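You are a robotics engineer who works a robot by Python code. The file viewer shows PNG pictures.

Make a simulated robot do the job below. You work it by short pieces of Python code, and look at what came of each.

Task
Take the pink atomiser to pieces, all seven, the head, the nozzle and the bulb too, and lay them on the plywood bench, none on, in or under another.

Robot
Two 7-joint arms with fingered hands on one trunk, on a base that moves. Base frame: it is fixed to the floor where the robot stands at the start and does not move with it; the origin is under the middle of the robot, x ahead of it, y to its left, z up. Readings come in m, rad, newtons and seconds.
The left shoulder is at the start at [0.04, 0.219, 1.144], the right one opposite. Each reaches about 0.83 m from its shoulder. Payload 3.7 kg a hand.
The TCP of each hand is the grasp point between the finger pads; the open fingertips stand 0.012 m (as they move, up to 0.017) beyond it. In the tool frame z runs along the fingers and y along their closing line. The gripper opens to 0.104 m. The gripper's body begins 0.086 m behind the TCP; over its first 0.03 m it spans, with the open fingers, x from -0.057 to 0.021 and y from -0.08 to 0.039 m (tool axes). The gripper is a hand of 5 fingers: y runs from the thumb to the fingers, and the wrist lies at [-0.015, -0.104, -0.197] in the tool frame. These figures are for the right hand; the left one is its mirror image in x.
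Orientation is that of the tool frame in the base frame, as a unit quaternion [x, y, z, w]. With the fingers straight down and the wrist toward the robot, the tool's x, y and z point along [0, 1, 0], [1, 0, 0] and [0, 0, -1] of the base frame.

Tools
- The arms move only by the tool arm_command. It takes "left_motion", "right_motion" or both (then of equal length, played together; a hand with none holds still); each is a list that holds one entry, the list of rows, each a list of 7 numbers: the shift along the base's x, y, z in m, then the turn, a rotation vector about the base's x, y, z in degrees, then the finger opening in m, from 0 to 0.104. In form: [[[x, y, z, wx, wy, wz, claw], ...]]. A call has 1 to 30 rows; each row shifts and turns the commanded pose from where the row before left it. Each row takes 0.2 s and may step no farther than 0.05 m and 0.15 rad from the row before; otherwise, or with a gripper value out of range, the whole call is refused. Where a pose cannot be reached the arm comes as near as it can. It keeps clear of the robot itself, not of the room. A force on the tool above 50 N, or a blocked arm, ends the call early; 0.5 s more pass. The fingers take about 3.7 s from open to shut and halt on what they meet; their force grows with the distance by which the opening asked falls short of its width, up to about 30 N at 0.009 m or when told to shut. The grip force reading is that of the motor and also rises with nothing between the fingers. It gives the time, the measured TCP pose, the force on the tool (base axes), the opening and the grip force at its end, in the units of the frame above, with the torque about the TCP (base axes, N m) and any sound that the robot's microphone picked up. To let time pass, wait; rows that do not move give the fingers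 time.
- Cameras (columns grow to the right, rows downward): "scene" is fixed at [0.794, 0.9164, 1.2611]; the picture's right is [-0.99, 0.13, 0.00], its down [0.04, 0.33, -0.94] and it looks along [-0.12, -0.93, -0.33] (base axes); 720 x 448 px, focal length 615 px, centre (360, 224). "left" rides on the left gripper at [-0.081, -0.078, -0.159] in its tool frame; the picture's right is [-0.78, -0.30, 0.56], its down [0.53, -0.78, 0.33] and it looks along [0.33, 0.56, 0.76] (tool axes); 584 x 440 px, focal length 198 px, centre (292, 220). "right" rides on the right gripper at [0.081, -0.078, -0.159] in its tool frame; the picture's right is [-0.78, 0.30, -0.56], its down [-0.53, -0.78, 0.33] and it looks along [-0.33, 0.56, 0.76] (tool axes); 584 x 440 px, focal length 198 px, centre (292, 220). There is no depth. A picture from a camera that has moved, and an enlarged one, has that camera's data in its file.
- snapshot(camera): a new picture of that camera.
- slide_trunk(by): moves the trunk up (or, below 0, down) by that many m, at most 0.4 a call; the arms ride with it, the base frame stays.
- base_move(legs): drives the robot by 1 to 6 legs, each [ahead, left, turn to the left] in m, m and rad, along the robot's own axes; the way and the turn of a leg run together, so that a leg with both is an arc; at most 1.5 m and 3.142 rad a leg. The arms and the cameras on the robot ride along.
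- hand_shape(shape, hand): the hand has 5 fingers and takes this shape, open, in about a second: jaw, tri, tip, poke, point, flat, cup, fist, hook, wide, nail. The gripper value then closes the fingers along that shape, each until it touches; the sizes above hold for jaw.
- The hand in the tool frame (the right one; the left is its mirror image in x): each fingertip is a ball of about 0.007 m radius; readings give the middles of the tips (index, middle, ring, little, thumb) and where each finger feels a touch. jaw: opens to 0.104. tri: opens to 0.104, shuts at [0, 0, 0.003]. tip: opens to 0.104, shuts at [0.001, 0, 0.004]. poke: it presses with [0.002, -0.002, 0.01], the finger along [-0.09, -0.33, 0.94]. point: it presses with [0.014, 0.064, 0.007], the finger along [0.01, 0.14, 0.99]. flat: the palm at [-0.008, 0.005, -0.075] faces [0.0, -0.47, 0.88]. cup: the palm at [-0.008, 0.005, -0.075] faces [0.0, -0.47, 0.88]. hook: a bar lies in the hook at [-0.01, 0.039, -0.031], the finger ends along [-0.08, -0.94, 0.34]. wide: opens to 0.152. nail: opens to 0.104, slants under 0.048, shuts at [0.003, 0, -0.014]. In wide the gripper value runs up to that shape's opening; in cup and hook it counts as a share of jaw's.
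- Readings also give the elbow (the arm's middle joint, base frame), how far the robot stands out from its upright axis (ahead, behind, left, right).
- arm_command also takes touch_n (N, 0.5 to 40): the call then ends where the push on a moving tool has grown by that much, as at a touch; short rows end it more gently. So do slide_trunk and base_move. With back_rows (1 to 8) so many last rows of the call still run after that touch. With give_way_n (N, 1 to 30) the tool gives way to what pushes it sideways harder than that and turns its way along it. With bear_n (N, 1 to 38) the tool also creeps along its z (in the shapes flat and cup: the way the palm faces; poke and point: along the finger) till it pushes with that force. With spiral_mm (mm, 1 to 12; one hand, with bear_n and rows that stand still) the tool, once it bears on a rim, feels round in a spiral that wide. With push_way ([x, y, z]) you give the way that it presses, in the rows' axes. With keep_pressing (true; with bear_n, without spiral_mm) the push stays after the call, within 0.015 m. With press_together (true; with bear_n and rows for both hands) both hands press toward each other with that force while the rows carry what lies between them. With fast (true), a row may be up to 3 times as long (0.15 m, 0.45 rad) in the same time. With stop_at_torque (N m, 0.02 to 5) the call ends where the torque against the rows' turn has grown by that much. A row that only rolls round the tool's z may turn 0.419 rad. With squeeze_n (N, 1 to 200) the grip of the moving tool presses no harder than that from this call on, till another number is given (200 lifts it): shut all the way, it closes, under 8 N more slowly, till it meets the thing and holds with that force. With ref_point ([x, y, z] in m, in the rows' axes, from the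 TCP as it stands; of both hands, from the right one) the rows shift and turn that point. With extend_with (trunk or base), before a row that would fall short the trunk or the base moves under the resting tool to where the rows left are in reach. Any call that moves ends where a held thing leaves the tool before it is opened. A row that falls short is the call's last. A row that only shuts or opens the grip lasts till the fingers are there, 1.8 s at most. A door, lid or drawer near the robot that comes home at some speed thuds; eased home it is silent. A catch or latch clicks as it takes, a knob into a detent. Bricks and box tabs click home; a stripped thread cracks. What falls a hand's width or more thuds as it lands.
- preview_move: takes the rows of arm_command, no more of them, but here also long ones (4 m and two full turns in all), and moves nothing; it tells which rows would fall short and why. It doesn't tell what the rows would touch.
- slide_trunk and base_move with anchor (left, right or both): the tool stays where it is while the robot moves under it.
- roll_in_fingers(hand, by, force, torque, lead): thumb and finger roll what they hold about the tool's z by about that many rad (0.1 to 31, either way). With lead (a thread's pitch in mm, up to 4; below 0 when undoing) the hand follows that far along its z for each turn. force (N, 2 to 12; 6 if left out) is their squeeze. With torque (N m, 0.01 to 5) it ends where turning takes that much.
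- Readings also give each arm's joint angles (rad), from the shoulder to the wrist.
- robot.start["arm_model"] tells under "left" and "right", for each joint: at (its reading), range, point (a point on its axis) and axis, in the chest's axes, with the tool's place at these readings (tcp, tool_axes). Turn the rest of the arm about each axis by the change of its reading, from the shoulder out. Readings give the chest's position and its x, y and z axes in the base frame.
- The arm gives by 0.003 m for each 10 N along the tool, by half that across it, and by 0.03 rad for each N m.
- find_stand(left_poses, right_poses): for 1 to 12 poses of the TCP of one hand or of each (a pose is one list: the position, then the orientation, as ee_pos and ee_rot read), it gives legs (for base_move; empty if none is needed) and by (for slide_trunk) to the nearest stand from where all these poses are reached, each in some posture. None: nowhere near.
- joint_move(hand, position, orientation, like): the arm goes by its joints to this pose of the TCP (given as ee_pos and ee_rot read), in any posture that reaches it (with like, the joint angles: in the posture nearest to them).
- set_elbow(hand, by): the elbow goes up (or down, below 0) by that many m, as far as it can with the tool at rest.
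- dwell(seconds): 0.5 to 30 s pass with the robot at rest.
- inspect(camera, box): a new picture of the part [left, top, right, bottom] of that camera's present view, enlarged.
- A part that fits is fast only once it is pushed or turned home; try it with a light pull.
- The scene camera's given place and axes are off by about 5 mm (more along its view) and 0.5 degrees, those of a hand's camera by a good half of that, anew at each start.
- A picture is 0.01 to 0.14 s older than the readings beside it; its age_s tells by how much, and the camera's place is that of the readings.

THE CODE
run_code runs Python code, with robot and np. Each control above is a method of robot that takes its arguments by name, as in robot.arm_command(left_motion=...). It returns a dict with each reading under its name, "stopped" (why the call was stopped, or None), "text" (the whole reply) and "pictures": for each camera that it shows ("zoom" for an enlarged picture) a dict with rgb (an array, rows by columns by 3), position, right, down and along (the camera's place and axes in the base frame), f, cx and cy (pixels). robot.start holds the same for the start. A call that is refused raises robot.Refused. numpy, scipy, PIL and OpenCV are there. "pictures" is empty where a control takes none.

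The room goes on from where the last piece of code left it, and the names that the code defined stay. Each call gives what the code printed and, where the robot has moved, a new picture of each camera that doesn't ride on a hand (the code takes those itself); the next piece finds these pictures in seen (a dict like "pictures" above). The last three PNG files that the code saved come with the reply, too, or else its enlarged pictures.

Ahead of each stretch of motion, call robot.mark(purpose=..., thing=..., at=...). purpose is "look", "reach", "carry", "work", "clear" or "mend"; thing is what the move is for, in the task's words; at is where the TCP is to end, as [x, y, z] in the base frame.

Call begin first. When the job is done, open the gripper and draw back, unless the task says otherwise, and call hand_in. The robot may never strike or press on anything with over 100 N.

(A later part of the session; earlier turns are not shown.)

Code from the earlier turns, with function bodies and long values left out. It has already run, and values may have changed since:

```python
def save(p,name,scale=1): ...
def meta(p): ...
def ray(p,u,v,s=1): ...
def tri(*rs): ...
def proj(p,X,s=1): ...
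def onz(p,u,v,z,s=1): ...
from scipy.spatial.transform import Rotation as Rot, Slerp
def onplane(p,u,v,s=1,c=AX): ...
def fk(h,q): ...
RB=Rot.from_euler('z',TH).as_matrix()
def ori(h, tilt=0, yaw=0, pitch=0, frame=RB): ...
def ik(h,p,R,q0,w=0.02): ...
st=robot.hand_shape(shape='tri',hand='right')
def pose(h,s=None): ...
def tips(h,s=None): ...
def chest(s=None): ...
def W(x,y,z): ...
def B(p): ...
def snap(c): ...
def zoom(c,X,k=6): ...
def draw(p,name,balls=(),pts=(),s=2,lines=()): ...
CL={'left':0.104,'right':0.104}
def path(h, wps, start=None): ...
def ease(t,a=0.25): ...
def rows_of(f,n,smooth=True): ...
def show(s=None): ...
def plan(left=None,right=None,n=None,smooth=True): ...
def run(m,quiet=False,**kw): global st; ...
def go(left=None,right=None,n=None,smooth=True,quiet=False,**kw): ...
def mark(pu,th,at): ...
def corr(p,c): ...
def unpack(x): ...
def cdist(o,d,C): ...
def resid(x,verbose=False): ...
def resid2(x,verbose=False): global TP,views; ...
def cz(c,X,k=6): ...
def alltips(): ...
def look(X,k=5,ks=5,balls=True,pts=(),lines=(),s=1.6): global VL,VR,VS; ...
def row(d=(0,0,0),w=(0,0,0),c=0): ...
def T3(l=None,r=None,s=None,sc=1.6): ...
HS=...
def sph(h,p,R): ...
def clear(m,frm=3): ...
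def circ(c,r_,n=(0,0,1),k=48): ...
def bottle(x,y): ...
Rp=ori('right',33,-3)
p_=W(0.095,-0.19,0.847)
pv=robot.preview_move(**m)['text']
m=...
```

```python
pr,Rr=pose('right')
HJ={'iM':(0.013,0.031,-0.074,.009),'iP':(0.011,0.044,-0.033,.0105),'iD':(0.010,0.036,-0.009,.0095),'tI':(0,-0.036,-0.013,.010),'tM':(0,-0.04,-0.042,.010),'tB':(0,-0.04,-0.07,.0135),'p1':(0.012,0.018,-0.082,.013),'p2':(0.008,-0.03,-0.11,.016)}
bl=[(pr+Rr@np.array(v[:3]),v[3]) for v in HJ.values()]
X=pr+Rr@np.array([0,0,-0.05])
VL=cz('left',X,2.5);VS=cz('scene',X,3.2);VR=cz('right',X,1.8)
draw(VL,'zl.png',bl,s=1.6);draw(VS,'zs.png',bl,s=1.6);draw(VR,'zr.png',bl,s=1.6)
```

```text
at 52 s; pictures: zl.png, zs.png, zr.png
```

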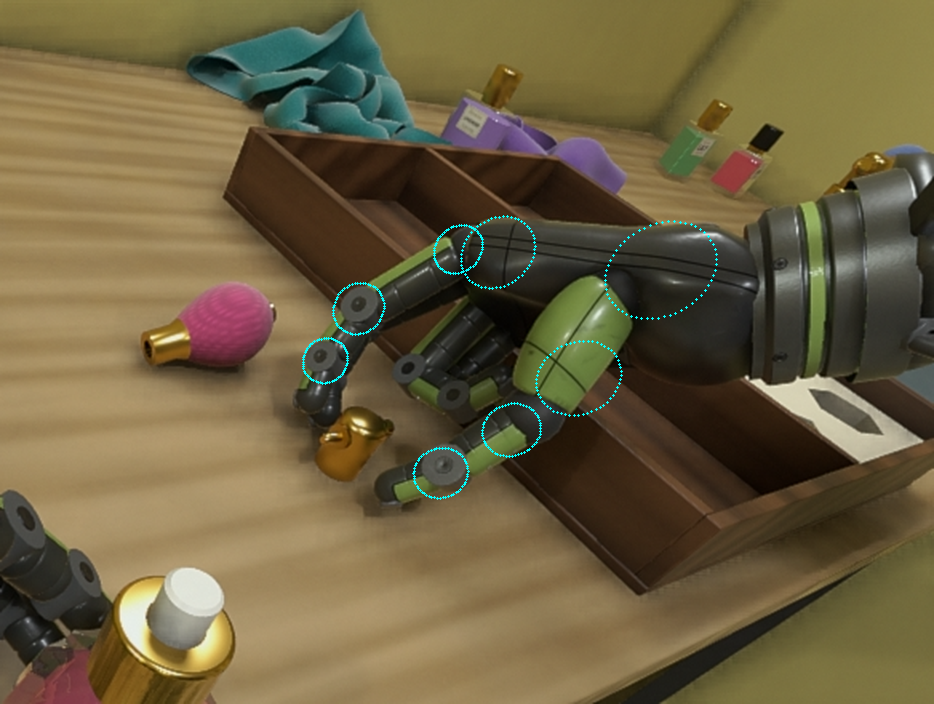

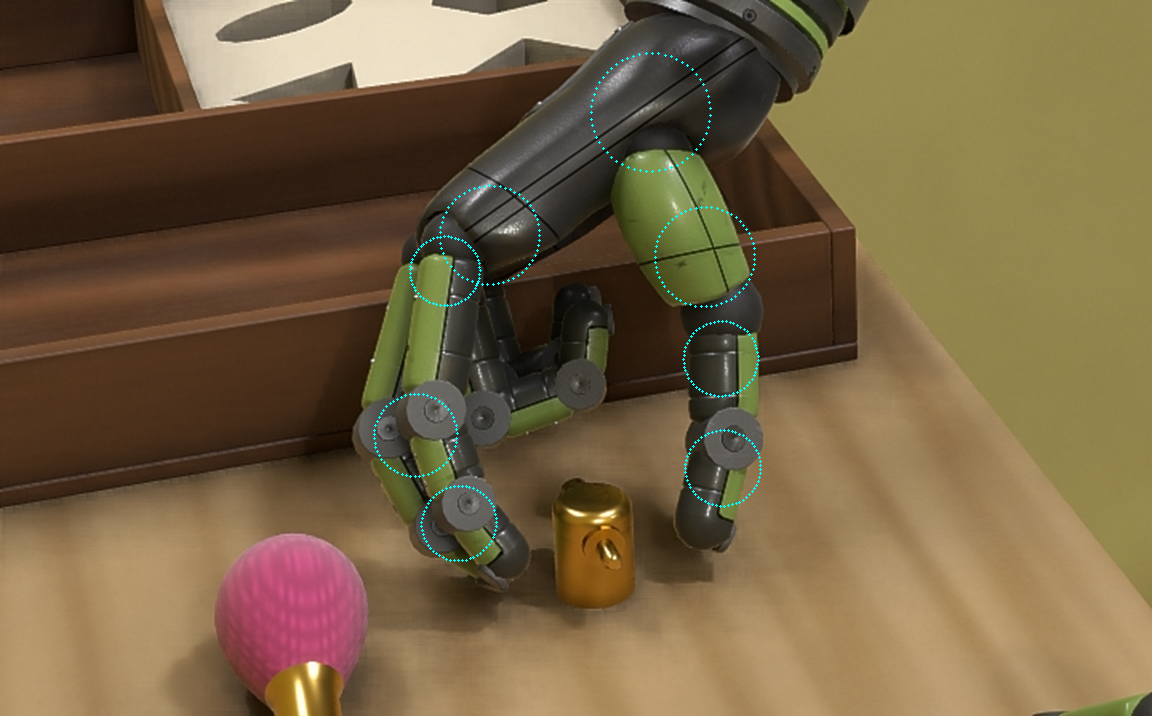

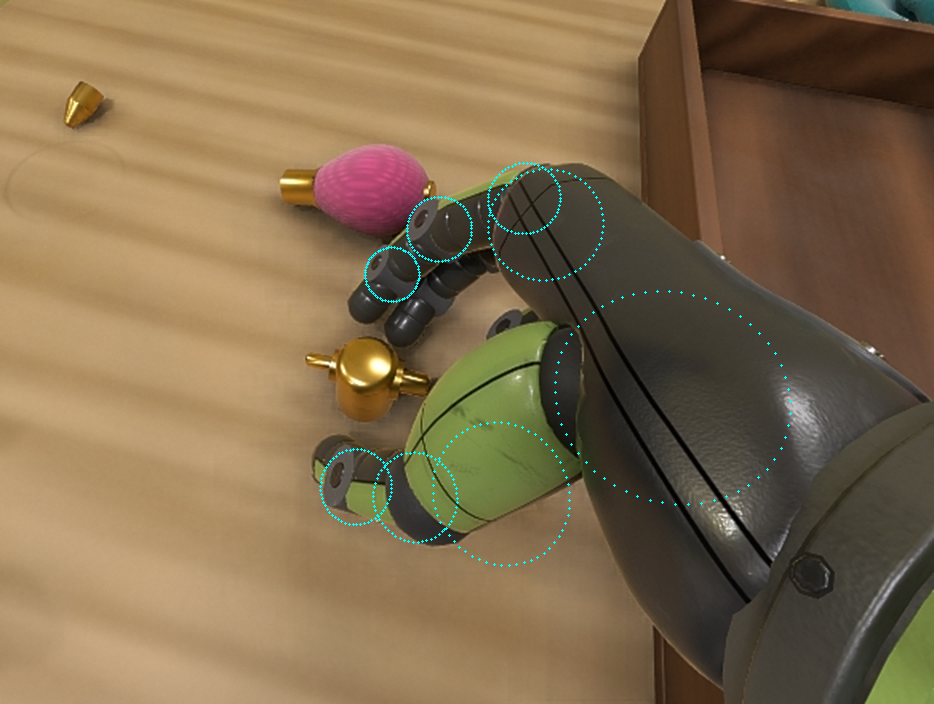

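```python
def hand_sph(h,p,R,w,dx=0,shape='tri'):
    e=(w-0.041)/2
    xi=0.009 if shape=='tri' else 0.001
    ch=[[(xi+dx,0.0275+e,0.004,.007),(xi+.002+dx*.8,0.034+e*.8,-0.011,.0095),(xi*.5+.006+dx*.5,0.041+e*.25,-0.036,.0105),(0.013,0.029,-0.077,.009),(0.011,0.018,-0.084,.014),(0.007,-0.03,-0.11,.017),(-0.015,-0.06,-0.135,.036),(-.015,-.104,-.197,.05)],
        [(-dx,-0.0275-e,0.002,.009),(-dx*.8,-0.037-e*.8,-0.016,.0105),(0.003,-0.04-e*.4,-0.05,.0105),(0.005,-0.035-e*.2,-0.075,.0145),(0.005,-0.03,-0.1,.013)],
        [(.0,-.06,-.15,.012),(.075,-.085,-.17,.012),(.087,-.088,-.173,.027)]]
    S=np.vstack([np.linspace(c[i],c[i+1],5) for c in ch for i in range(len(c)-1)])
    X=S[:,:3].copy()
    if h=='left':X[:,0]*=-1
    return X@R.T+p,S[:,3]
pl,Rl=pose('left');C0=W(-0.003,-0.002,0.85)
for dl,yr in [(0,15),(0,20),(0,25),(0,35),(0,50),(-15,45),(-25,45),(-35,45),(-45,45)]:
    Q=Rot.from_euler('z',dl,degrees=True).as_matrix()
    A,ra=hand_sph('left',C0+Q@(pl-C0),Q@Rl,0.053);o=[]
    for dx in (-0.006,0,0.006):
        C,rc=hand_sph('right',W(-0.003,-0.002,0.897),ori('right',0,yr),0.033,dx,'tip')
        D=np.linalg.norm(A[:,None]-C[None],axis=2)-ra[:,None]-rc[None];o.append(round(D[:55,:55].min(),3))
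    print(dl,yr,o,'cam',round(min(D[55:].min(),D[:,55:].min()),3))
```

```text
0 15 [np.float64(0.009), np.float64(0.009), np.float64(0.007)] cam 0.014
0 20 [np.float64(0.009), np.float64(0.008), np.float64(0.006)] cam 0.022
0 25 [np.float64(0.009), np.float64(0.008), np.float64(0.006)] cam 0.031
0 35 [np.float64(0.007), np.float64(0.007), np.float64(0.007)] cam 0.049
0 50 [np.float64(0.007), np.float64(0.007), np.float64(0.006)] cam 0.077
-15 45 [np.float64(0.007), np.float64(0.007), np.float64(0.007)] cam 0.076
-25 45 [np.float64(0.008), np.float64(0.008), np.float64(0.008)] cam 0.074
-35 45 [np.float64(0.009), np.float64(0.01), np.float64(0.011)] cam 0.073
-45 45 [np.float64(0.012), np.float64(0.014), np.float64(0.015)] cam 0.071
at 52 s; pictures: none, as the robot has not moved
```

```python
mark('clear','head',W(0.085,-0.19,0.89))
go(right=[(W(0.093,-0.197,0.87),None,0.045),(W(0.083,-0.185,0.895),ori('right',28,2),0.05)],n=4,quiet=True)
RRc=ori('right',0,27)
mark('reach','collar',W(-0.003,-0.002,0.896))
st=robot.hand_shape(shape='tip',hand='right');CL['right']=0.104;print(st['right_fingertips'])
go(right=[(W(0.02,-0.055,0.94),ori('right',7,20),0.048),(W(-0.003,-0.003,0.932),RRc,0.039)],n=13)
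print(st['right_fingertips'])
look(W(0,0,0.905),4,5,balls=False,lines=bottle(-0.003,-0.002)[:2])
```

```text
[[0.0001, 0.0576, 0.0033], [-0.0084, -0.0041, -0.0431], [-0.025, -0.007, -0.0546], [-0.0359, -0.0087, -0.0618], [-0.0003, -0.0595, 0.0022]]
t 57.8 stopped: None
  left B [-0.0039  0.0022  0.8516] F(bench) [-0.1 -0.2 -0.1] T [-0.04 -0.03 -0.03] w 0.046 g 19.5 q [0.576, 0.703, -0.848, 1.834, 1.114, -0.653, 0.862]
  right B [-0.0017 -0.003   0.9302] F(bench) [-1.1 -1.2  0.2] T [ 0.01 -0.02  0.01] w 0.037 g 0.0 q [1.623, 0.391, -1.681, 1.854, -2.133, 1.145, -2.007]
  | left_touch: [[-0.0078, 0.0256, 0.0042], [0.0085, 0.028, 0.004], -, -, [0.0006, -0.0278, 0.0041]]
  | right joints allow a turn about the tool's z of: [2.793, -0.524]
[[-0.0011, 0.0266, 0.0049], [-0.0097, -0.0033, -0.0469], [-0.025, -0.007, -0.0546], [-0.0359, -0.0087, -0.0618], [-0.0004, -0.0283, 0.0029]]
at 58 s; pictures: scene, zl.png, zr.png, zs.png
```

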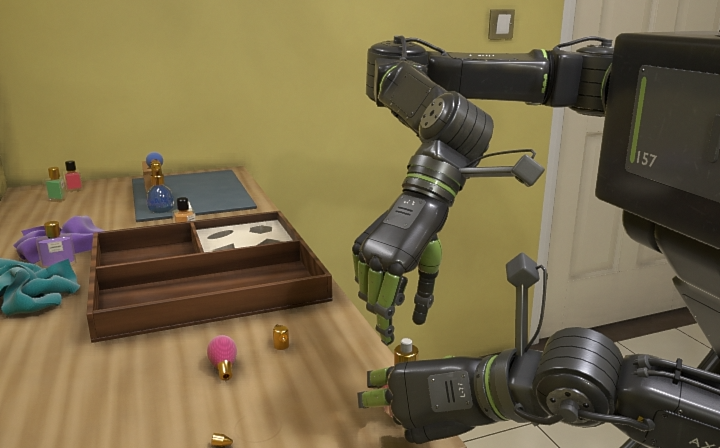

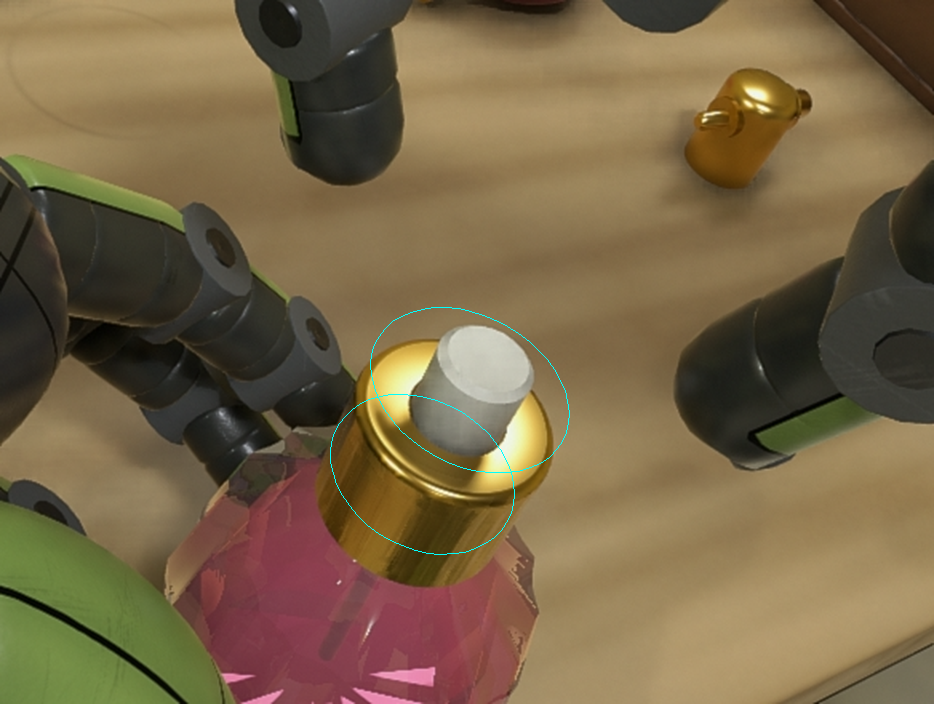

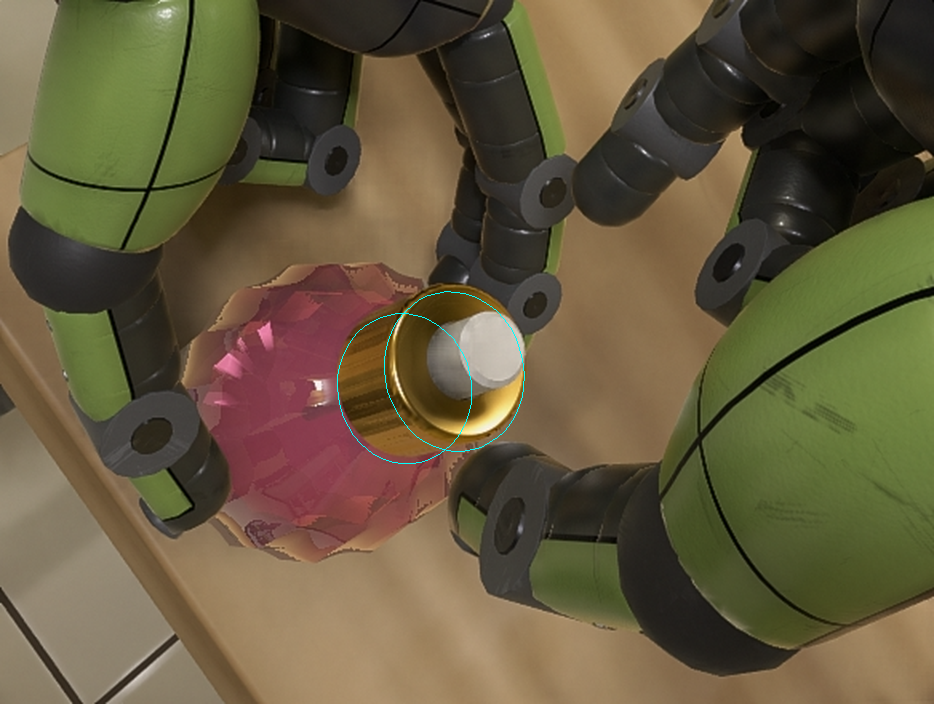

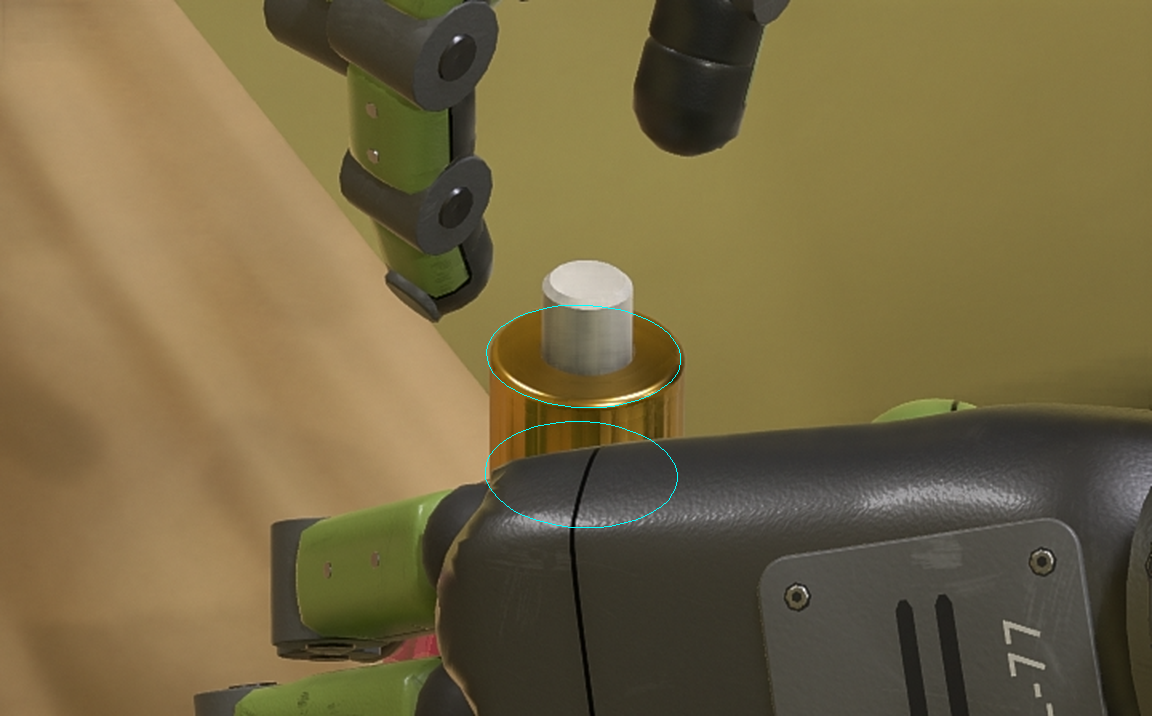

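```python
print(T3(None,(492,347),(588,280)))
pc=W(-0.0032,-0.0013,0.896)
mark('reach','collar',pc)
go(right=[(pc,RRc,0.035)],n=5)
ZC0=zoom('left',W(-0.004,0,0.893),6)
if st['stopped'] is None and np.linalg.norm((pose('right')[0]-pc)[:2])<0.0018:
    mark('work','collar',pc+[0,0,0.006])
    st=robot.roll_in_fingers(hand='right',by=-3.1,force=7,lead=-2.5)
    show();print(st['right_fingertips'])
look(W(-0.003,0,0.897),5,6,balls=False,lines=bottle(-0.003,-0.001)[:2])
```

```text
(array([-0.0026, -0.0004,  0.9129]), [0.0001, 0.0001])
t 59.2 stopped: None
  left B [-0.0039  0.0022  0.8517] F(bench) [-0.2 -0.9 -0.7] T [-0.02  0.01 -0.02] w 0.046 g 19.5 q [0.576, 0.703, -0.848, 1.834, 1.114, -0.653, 0.862]
  right B [-0.0034 -0.0021  0.8966] F(bench) [0.4 0.1 0.2] T [-0.02  0.01 -0.02] w 0.0338 g 0.1 q [1.559, 0.382, -1.721, 1.847, -2.222, 1.114, -1.97]
  | left_touch: [[-0.0082, 0.026, 0.0038], [0.0093, 0.0277, 0.004], -, -, [0.0014, -0.0277, 0.0046]]
  | right joints allow a turn about the tool's z of: [5.585, -0.524]
t 82.8 stopped: None
  left B [-0.0038  0.0027  0.8516] F(bench) [-0.1  0.3 -0.6] T [-0.05  0.    0.03] w 0.0459 g 18.9 q [0.576, 0.703, -0.848, 1.833, 1.115, -0.653, 0.862]
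  right B [-0.0024 -0.0017  0.8985] F(bench) [-0.4 -0.   0.3] T [-0.03 -0.01  0.  ] w 0.0301 g 0.0 q [1.731, 0.328, -1.915, 1.852, -2.173, 1.018, -1.78]
  | left_mean force: [0.09, -0.01, 0.23]
  | left_touch: [[-0.0091, 0.0253, 0.004], [0.0086, 0.0277, 0.0043], -, -, [0.001, -0.0278, 0.0039]]
  | right_mean force: [-0.48, 0.25, -0.5]
  | fingers rolled: -3.107
  | strokes: 3
[[-0.0009, 0.0235, 0.0047], [-0.0093, -0.0043, -0.0489], [-0.0244, -0.0066, -0.0598], [-0.0377, -0.0079, -0.0662], [0.0002, -0.0243, 0.003]]
at 83 s; pictures: scene, zl.png, zr.png, zs.png
```

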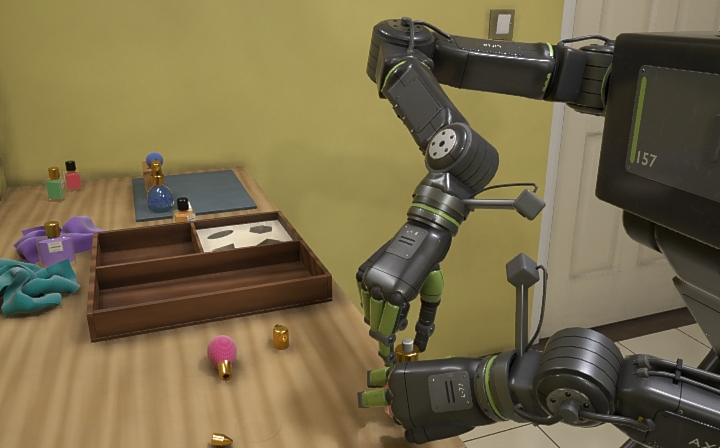

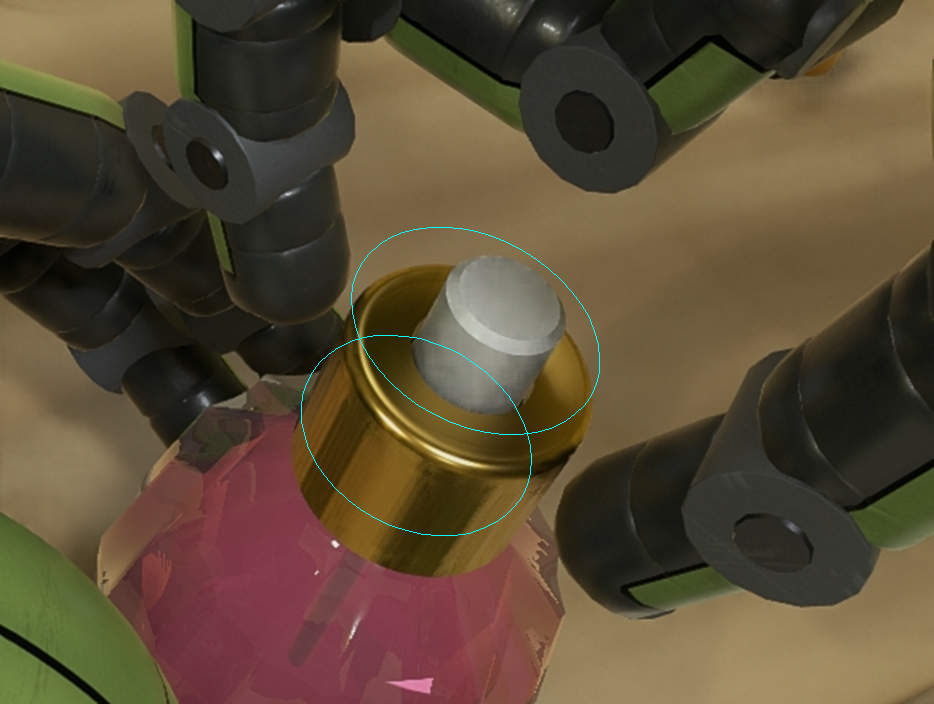

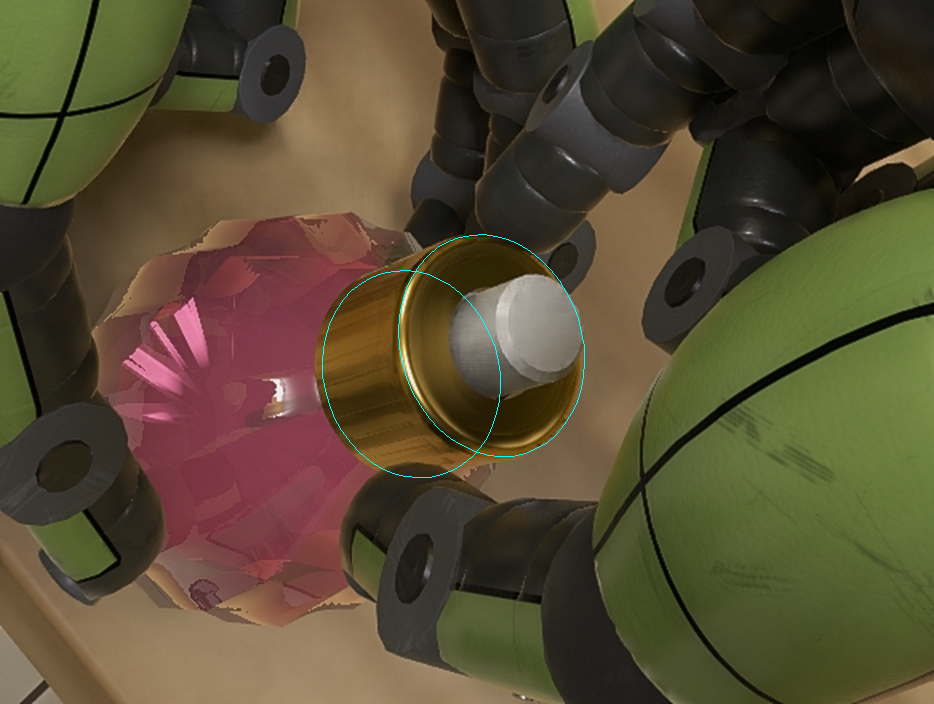

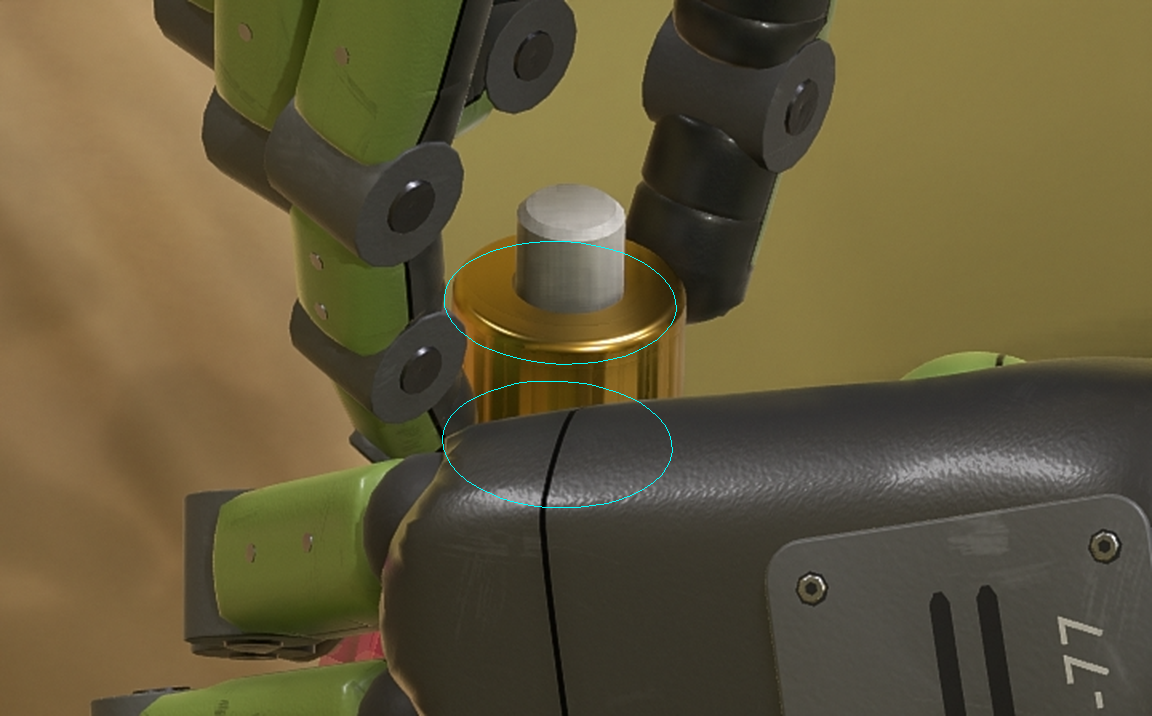

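```python
mark('work','collar',pc+[0,0,0.008])
st=robot.roll_in_fingers(hand='right',by=-10,force=7,lead=-2.5)
show();print(st['right_fingertips'])
look(W(-0.003,0,0.897),5,6,balls=False)
```

```text
t 140.0 stopped: None
  left B [-0.0028  0.0023  0.8533] F(bench) [ 0.3  0.8 -0.3] T [-0.   -0.02  0.  ] w 0.0454 g 17.7 q [0.576, 0.702, -0.848, 1.834, 1.108, -0.654, 0.866]
  right B [-0.0035 -0.0031  0.9023] F(bench) [-0.3 -0.1  0.3] T [ 0.01 -0.    0.  ] w 0.0292 g 0.1 q [1.648, -0.354, -2.053, 0.632, -1.171, 1.997, -0.096]
  | left_mean force: [-0.36, 0.29, -0.26]
  | left_touch: [[-0.0079, 0.026, 0.0044], [0.0091, 0.0281, 0.0035], -, -, [0.0012, -0.0285, 0.0038]]
  | right_mean force: [0.24, 0.16, -1.07]
  | fingers rolled: -10.001
  | strokes: 5
[[0.0008, 0.0222, 0.0052], [-0.0093, -0.0043, -0.0489], [-0.0256, -0.007, -0.0572], [-0.0366, -0.0076, -0.0639], [-0.0007, -0.0228, 0.003]]
at 140 s; pictures: scene, zl.png, zr.png, zs.png
```

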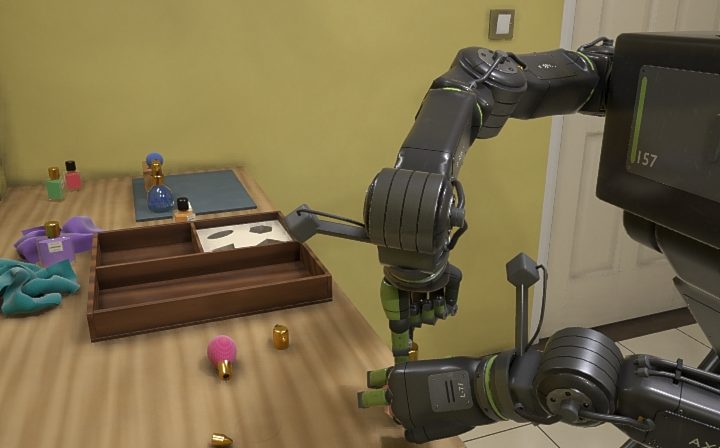

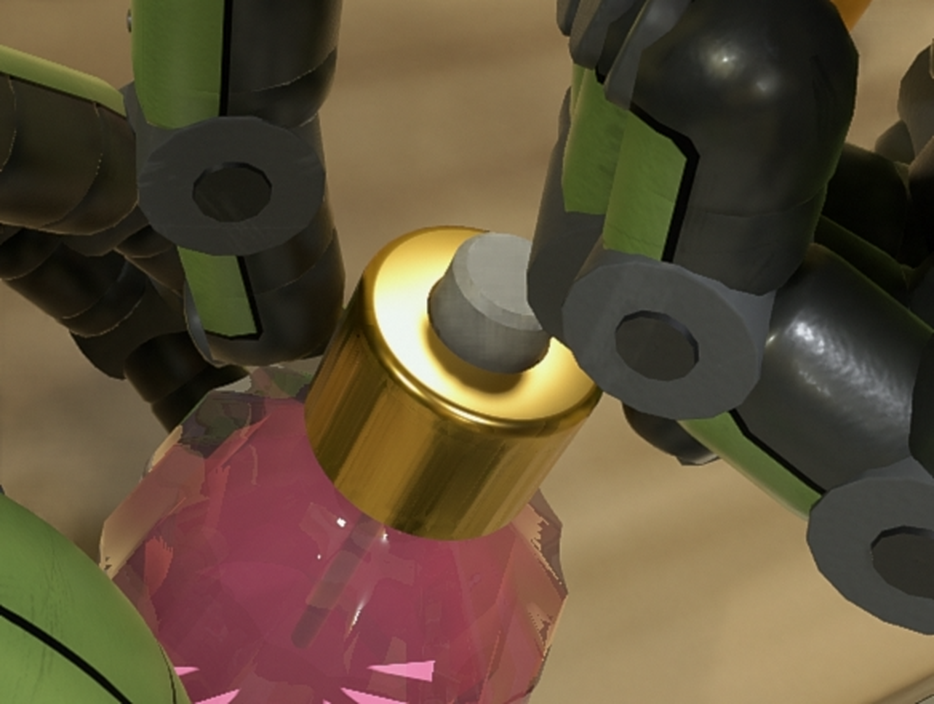

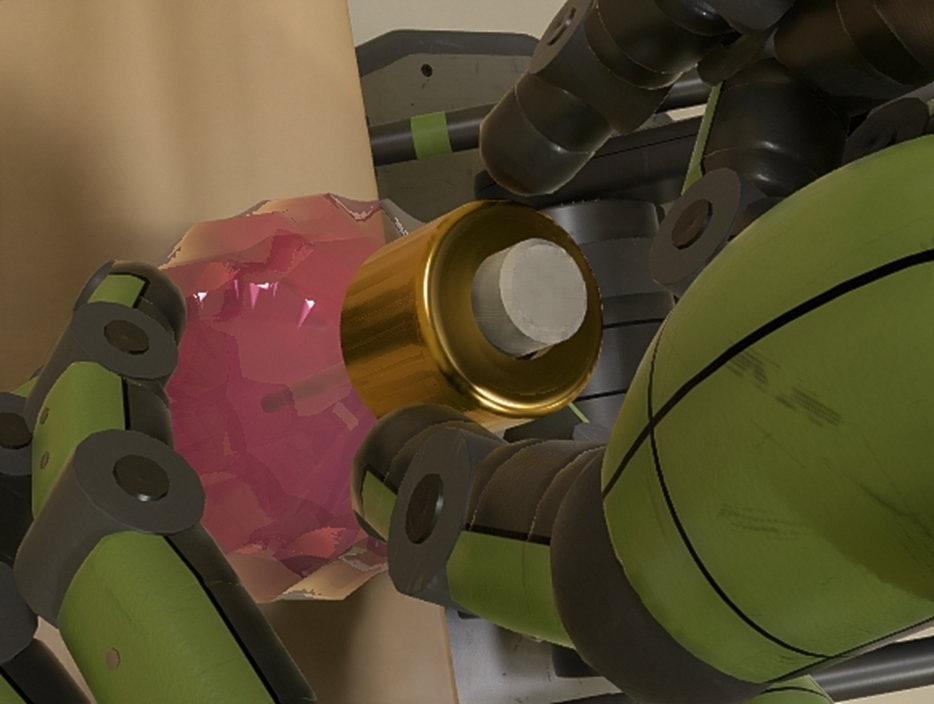

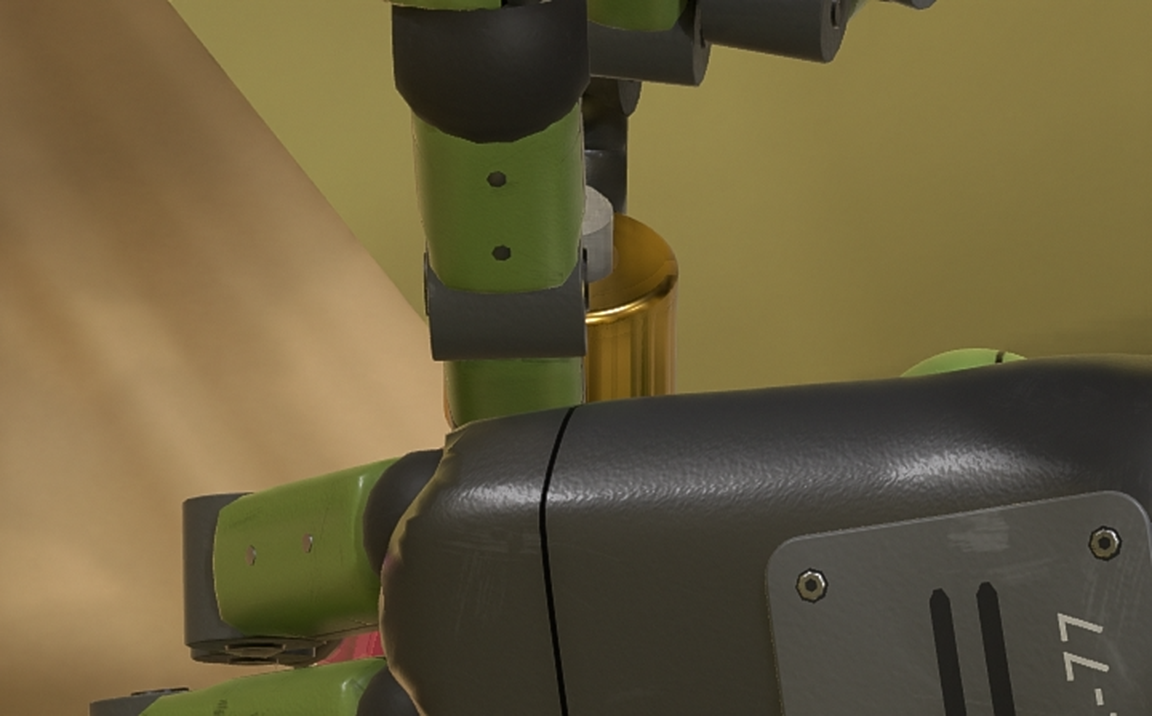

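```python
print(st['text'])
def yaw_of(h):
    y=RB.T@pose(h)[1][:,1];return np.degrees(np.arctan2(y[1],y[0]))
print(yaw_of('right'),RB.T@pose('right')[1][:,2])
print('stem top',B(onz(VR,545,292,0.9129,1.6)))
CL['right']=0.029
y0=yaw_of('right');p0=pose('right')[0];cc=W(-0.003,-0.0015,p0[2])
wps=[(cc+[0,0,0.0025*(y-y0)/360],ori('right',0,y),None) for y in np.linspace(y0,27,6)[1:]]
m=plan(right=wps);print(len(m['right_motion'][0]),robot.preview_move(**m)['text'])
print(clear(m,14))
v=robot.inspect(camera='scene',box=[270,150,570,340])['pictures']['zoom'];save(v,'zs.png',1.6)
save(snap('left'),'l.png',2)
```

```text
t: 140.0
left_ee_pos: [0.6636, 0.3406, 0.8533]
left_ee_rot: [0.619, 0.652, -0.301, 0.318]
left_ft_force: [0.1, 0.8, -0.3]
left_mean force: [-0.36, 0.29, -0.26]
left_ft_torque: [0.0, -0.02, 0.0]
left_gripper_width: 0.0454
left_grasp_force: 17.7
left_shape: tri
left_fingertips: [[-0.009, 0.0292, 0.0044], [0.0089, 0.0331, 0.0041], [0.025, -0.004, -0.066], [0.037, -0.0052, -0.0709], [0.0008, -0.0333, 0.0033]]
left_touch: [[-0.0079, 0.026, 0.0044], [0.0091, 0.0281, 0.0035], -, -, [0.0012, -0.0285, 0.0038]]
left_joint angles: [0.576, 0.702, -0.848, 1.834, 1.108, -0.654, 0.866]
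left_elbow: [0.2964, 0.6467, 0.9428]
right_ee_pos: [0.6641, 0.3352, 0.9023]
right_ee_rot: [0.985, -0.174, -0.001, 0.007]
right_ft_force: [-0.3, -0.2, 0.3]
right_mean force: [0.24, 0.16, -1.07]
right_ft_torque: [0.01, 0.0, 0.0]
right_gripper_width: 0.0292
right_grasp_force: 0.1
right_shape: tip
right_fingertips: [[0.0008, 0.0222, 0.0052], [-0.0093, -0.0043, -0.0489], [-0.0256, -0.007, -0.0572], [-0.0366, -0.0076, -0.0639], [-0.0007, -0.0228, 0.003]]
right_joint angles: [1.648, -0.354, -2.053, 0.632, -1.171, 1.997, -0.096]
right_elbow: [0.5487, 0.1867, 1.1587]
trunk travel left (down, up): [-0.382, 0.089]
robot x, y, heading: [0.2017, 0.2041, 0.219]
stands out: [0.583, 0.355, 0.492, 0.286]
chest position: [0.2062, 0.2078, 1.1442]
chest axes: [[0.976, 0.2177, -0.0024], [-0.2177, 0.976, -0.0018], [0.0019, 0.0023, 1.0]]
fingers rolled: -10.001
strokes: 5
-123.03605751021236 [-0.0073 -0.0121 -0.9999]
stem top [-0.0025 -0.0028  0.9129]
24 every row is in reach
right fingertips at the last pose, as now bent (base frame): [[0.682, 0.353, 0.899], [0.668, 0.328, 0.953], [0.676, 0.314, 0.961], [0.682, 0.305, 0.968], [0.647, 0.322, 0.901]]
[(0.033, 19, 16), (0.032, 19, 16), (0.029, 19, 16), (0.025, 19, 16), (0.021, 19, 16), (0.013, 19, 17), (0.004, 19, 17), (-0.003, 19, 17), (-0.007, 19, 17), (-0.009, 19, 17), (-0.007, 19, 17), (-0.001, 19, 17), (0.006, 19, 17), (0.013, 19, 19), (0.002, 19, 19), (-0.005, 19, 19), (-0.006, 19, 19), (-0.0, 19, 19), (0.009, 19, 19), (0.019, 19, 19), (0.027, 19, 19), (0.032, 19, 19), (0.036, 19, 19), (0.037, 19, 19)]
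at 140 s; pictures: scene, zs.png, l.png
```

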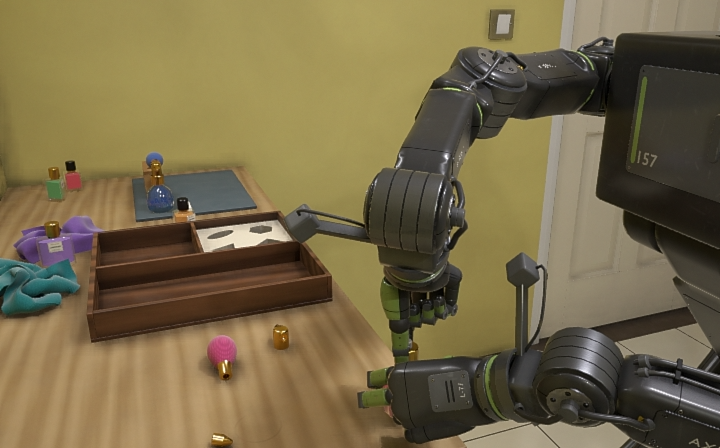

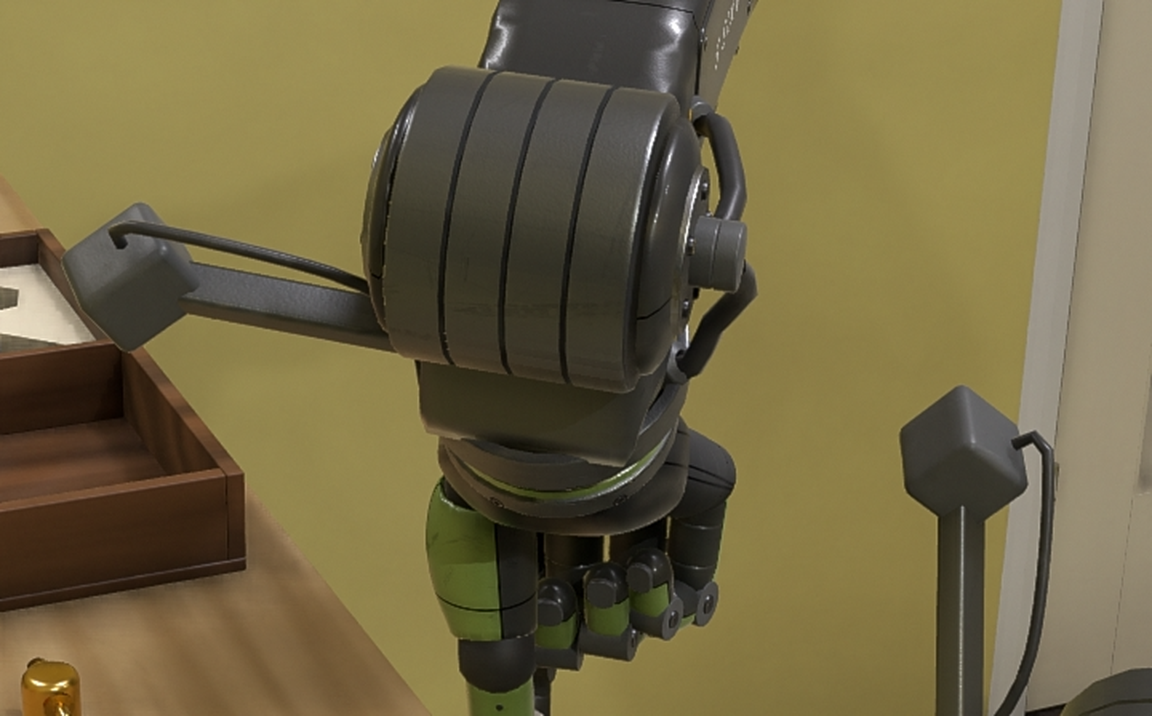

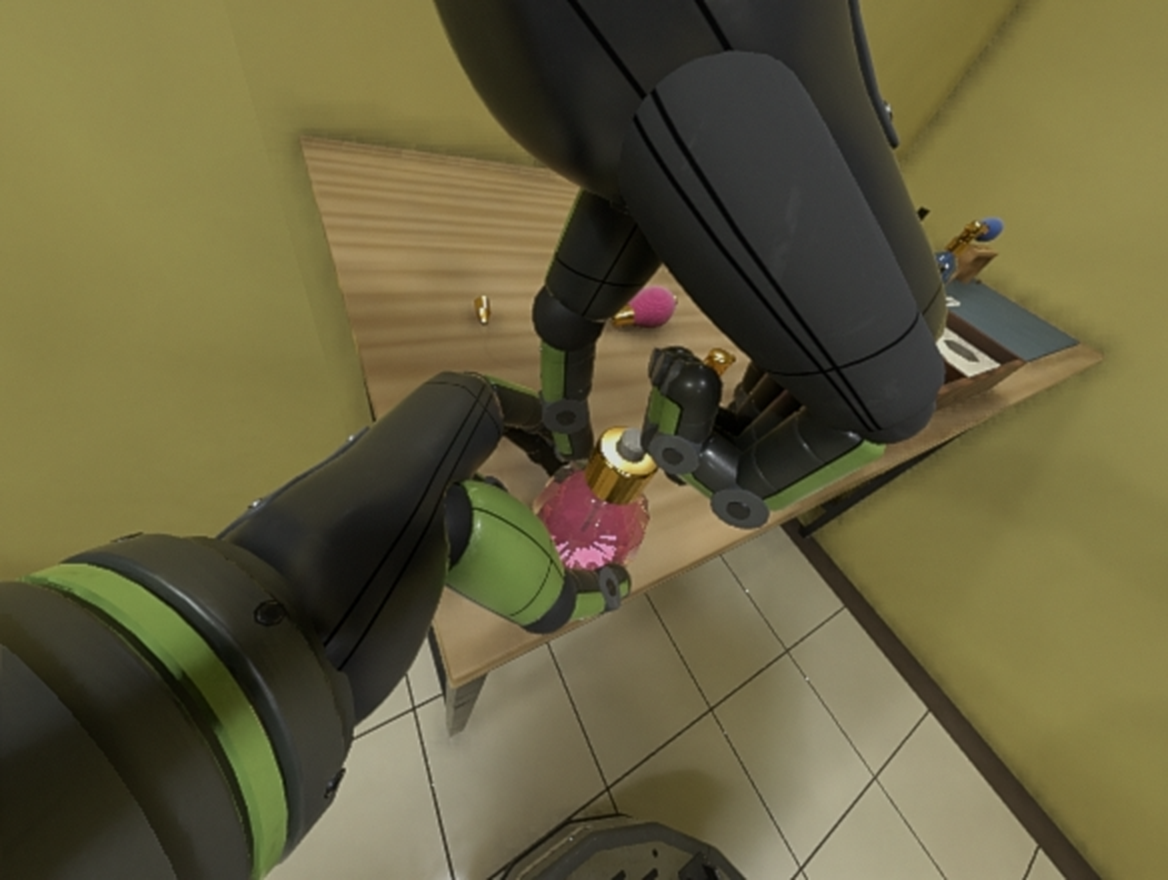

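```python
HS[19]=[.083,-.081,-.163,.018]
mark('work','collar',W(-0.003,-0.001,0.912))
run({'right_motion':[[row((0.0007,0.0005,0),c=0.018),row(c=0.018)]]},squeeze_n=8)
p0=pose('right')[0];y0=yaw_of('right');p1=W(-0.003,-0.0015,p0[2]+0.0011)
wps=[(p0+(p1-p0)*s_,ori('right',0,y0+(27-y0)*s_),None) for s_ in np.linspace(0,1,6)[1:]]
if 'right_touch' in st:
    go(right=wps,n=24)
    if st['stopped'] is None:
        run({'right_motion':[[row((0,0,0.0015),c=CL['right']) for _ in range(5)]]},touch_n=2.5)
look(W(-0.003,0,0.9),5,6,balls=False)
```

```text
t 141.3 stopped: None
  left B [-0.0029  0.0021  0.8534] F(bench) [-0.1  0.2  0.9] T [-0.02 -0.05 -0.01] w 0.0454 g 18.3 q [0.576, 0.702, -0.848, 1.836, 1.11, -0.654, 0.866]
  right B [-0.0026 -0.0028  0.9009] F(bench) [ 1.6 -1.   0.2] T [-0.01  0.01  0.01] w 0.0236 g 8.0 q [1.644, -0.358, -2.054, 0.623, -1.173, 1.997, -0.099]
  | left_touch: [[-0.0081, 0.0253, 0.0044], [0.0094, 0.0281, 0.0037], -, -, [0.001, -0.0279, 0.003]]
  | right_touch: [[-0.0007, 0.0131, 0.004], -, -, -, [-0.001, -0.0139, 0.0016]]
  | right joints allow a turn about the tool's z of: [0.175, -2.967]
t 146.4 stopped: None
  left B [-0.0027  0.0018  0.8534] F(bench) [ 1.5 -1.1  0. ] T [-0.01  0.12  0.03] w 0.0454 g 19.1 q [0.578, 0.702, -0.848, 1.834, 1.112, -0.658, 0.867]
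  right B [-0.0022 -0.0014  0.9025] F(bench) [-1.8  1.7  0.4] T [-0.03 -0.   -0.03] w 0.0222 g 8.5 q [1.698, 0.354, -1.857, 1.845, -2.15, 1.018, -1.895]
  | left_touch: [[-0.0078, 0.0256, 0.0038], [0.0094, 0.0278, 0.0044], -, -, [0.0001, -0.0281, 0.0033]]
  | right_touch: [[-0.0015, 0.0131, 0.0044], -, -, -, [-0.0004, -0.0136, 0.0021]]
  | right joints allow a turn about the tool's z of: [2.967, -0.524]
t 147.5 stopped: stopped in row 3 (right hand): the force on the tool changed by as much as was asked; the commanded pose now lies on the row's line, as far along as the tool got
  left B [-0.0039  0.0018  0.8531] F(bench) [1.6 0.  1. ] T [0.03 0.1  0.04] w 0.0455 g 17.8 q [0.578, 0.702, -0.848, 1.834, 1.11, -0.658, 0.869]
  right B [-0.0012 -0.0022  0.9024] F(bench) [-0.9  1.1 -0.8] T [ 0.03 -0.06 -0.05] w 0.0222 g 8.1 q [1.698, 0.358, -1.857, 1.85, -2.154, 1.019, -1.89]
  | left_touch: [[-0.0078, 0.0257, 0.0043], [0.009, 0.0278, 0.0034], -, -, [0.0003, -0.028, 0.0037]]
  | right_touch: [[-0.0013, 0.013, 0.0041], -, -, -, [-0.0013, -0.0144, 0.0021]]
  | right joints allow a turn about the tool's z of: [2.967, -0.524]
  | stopped in row 3 (right hand): the force on the tool changed by as much as was asked; the commanded pose now lies on the row's line, as far along as the tool got
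at 148 s; pictures: scene, zl.png, zr.png, zs.png
```

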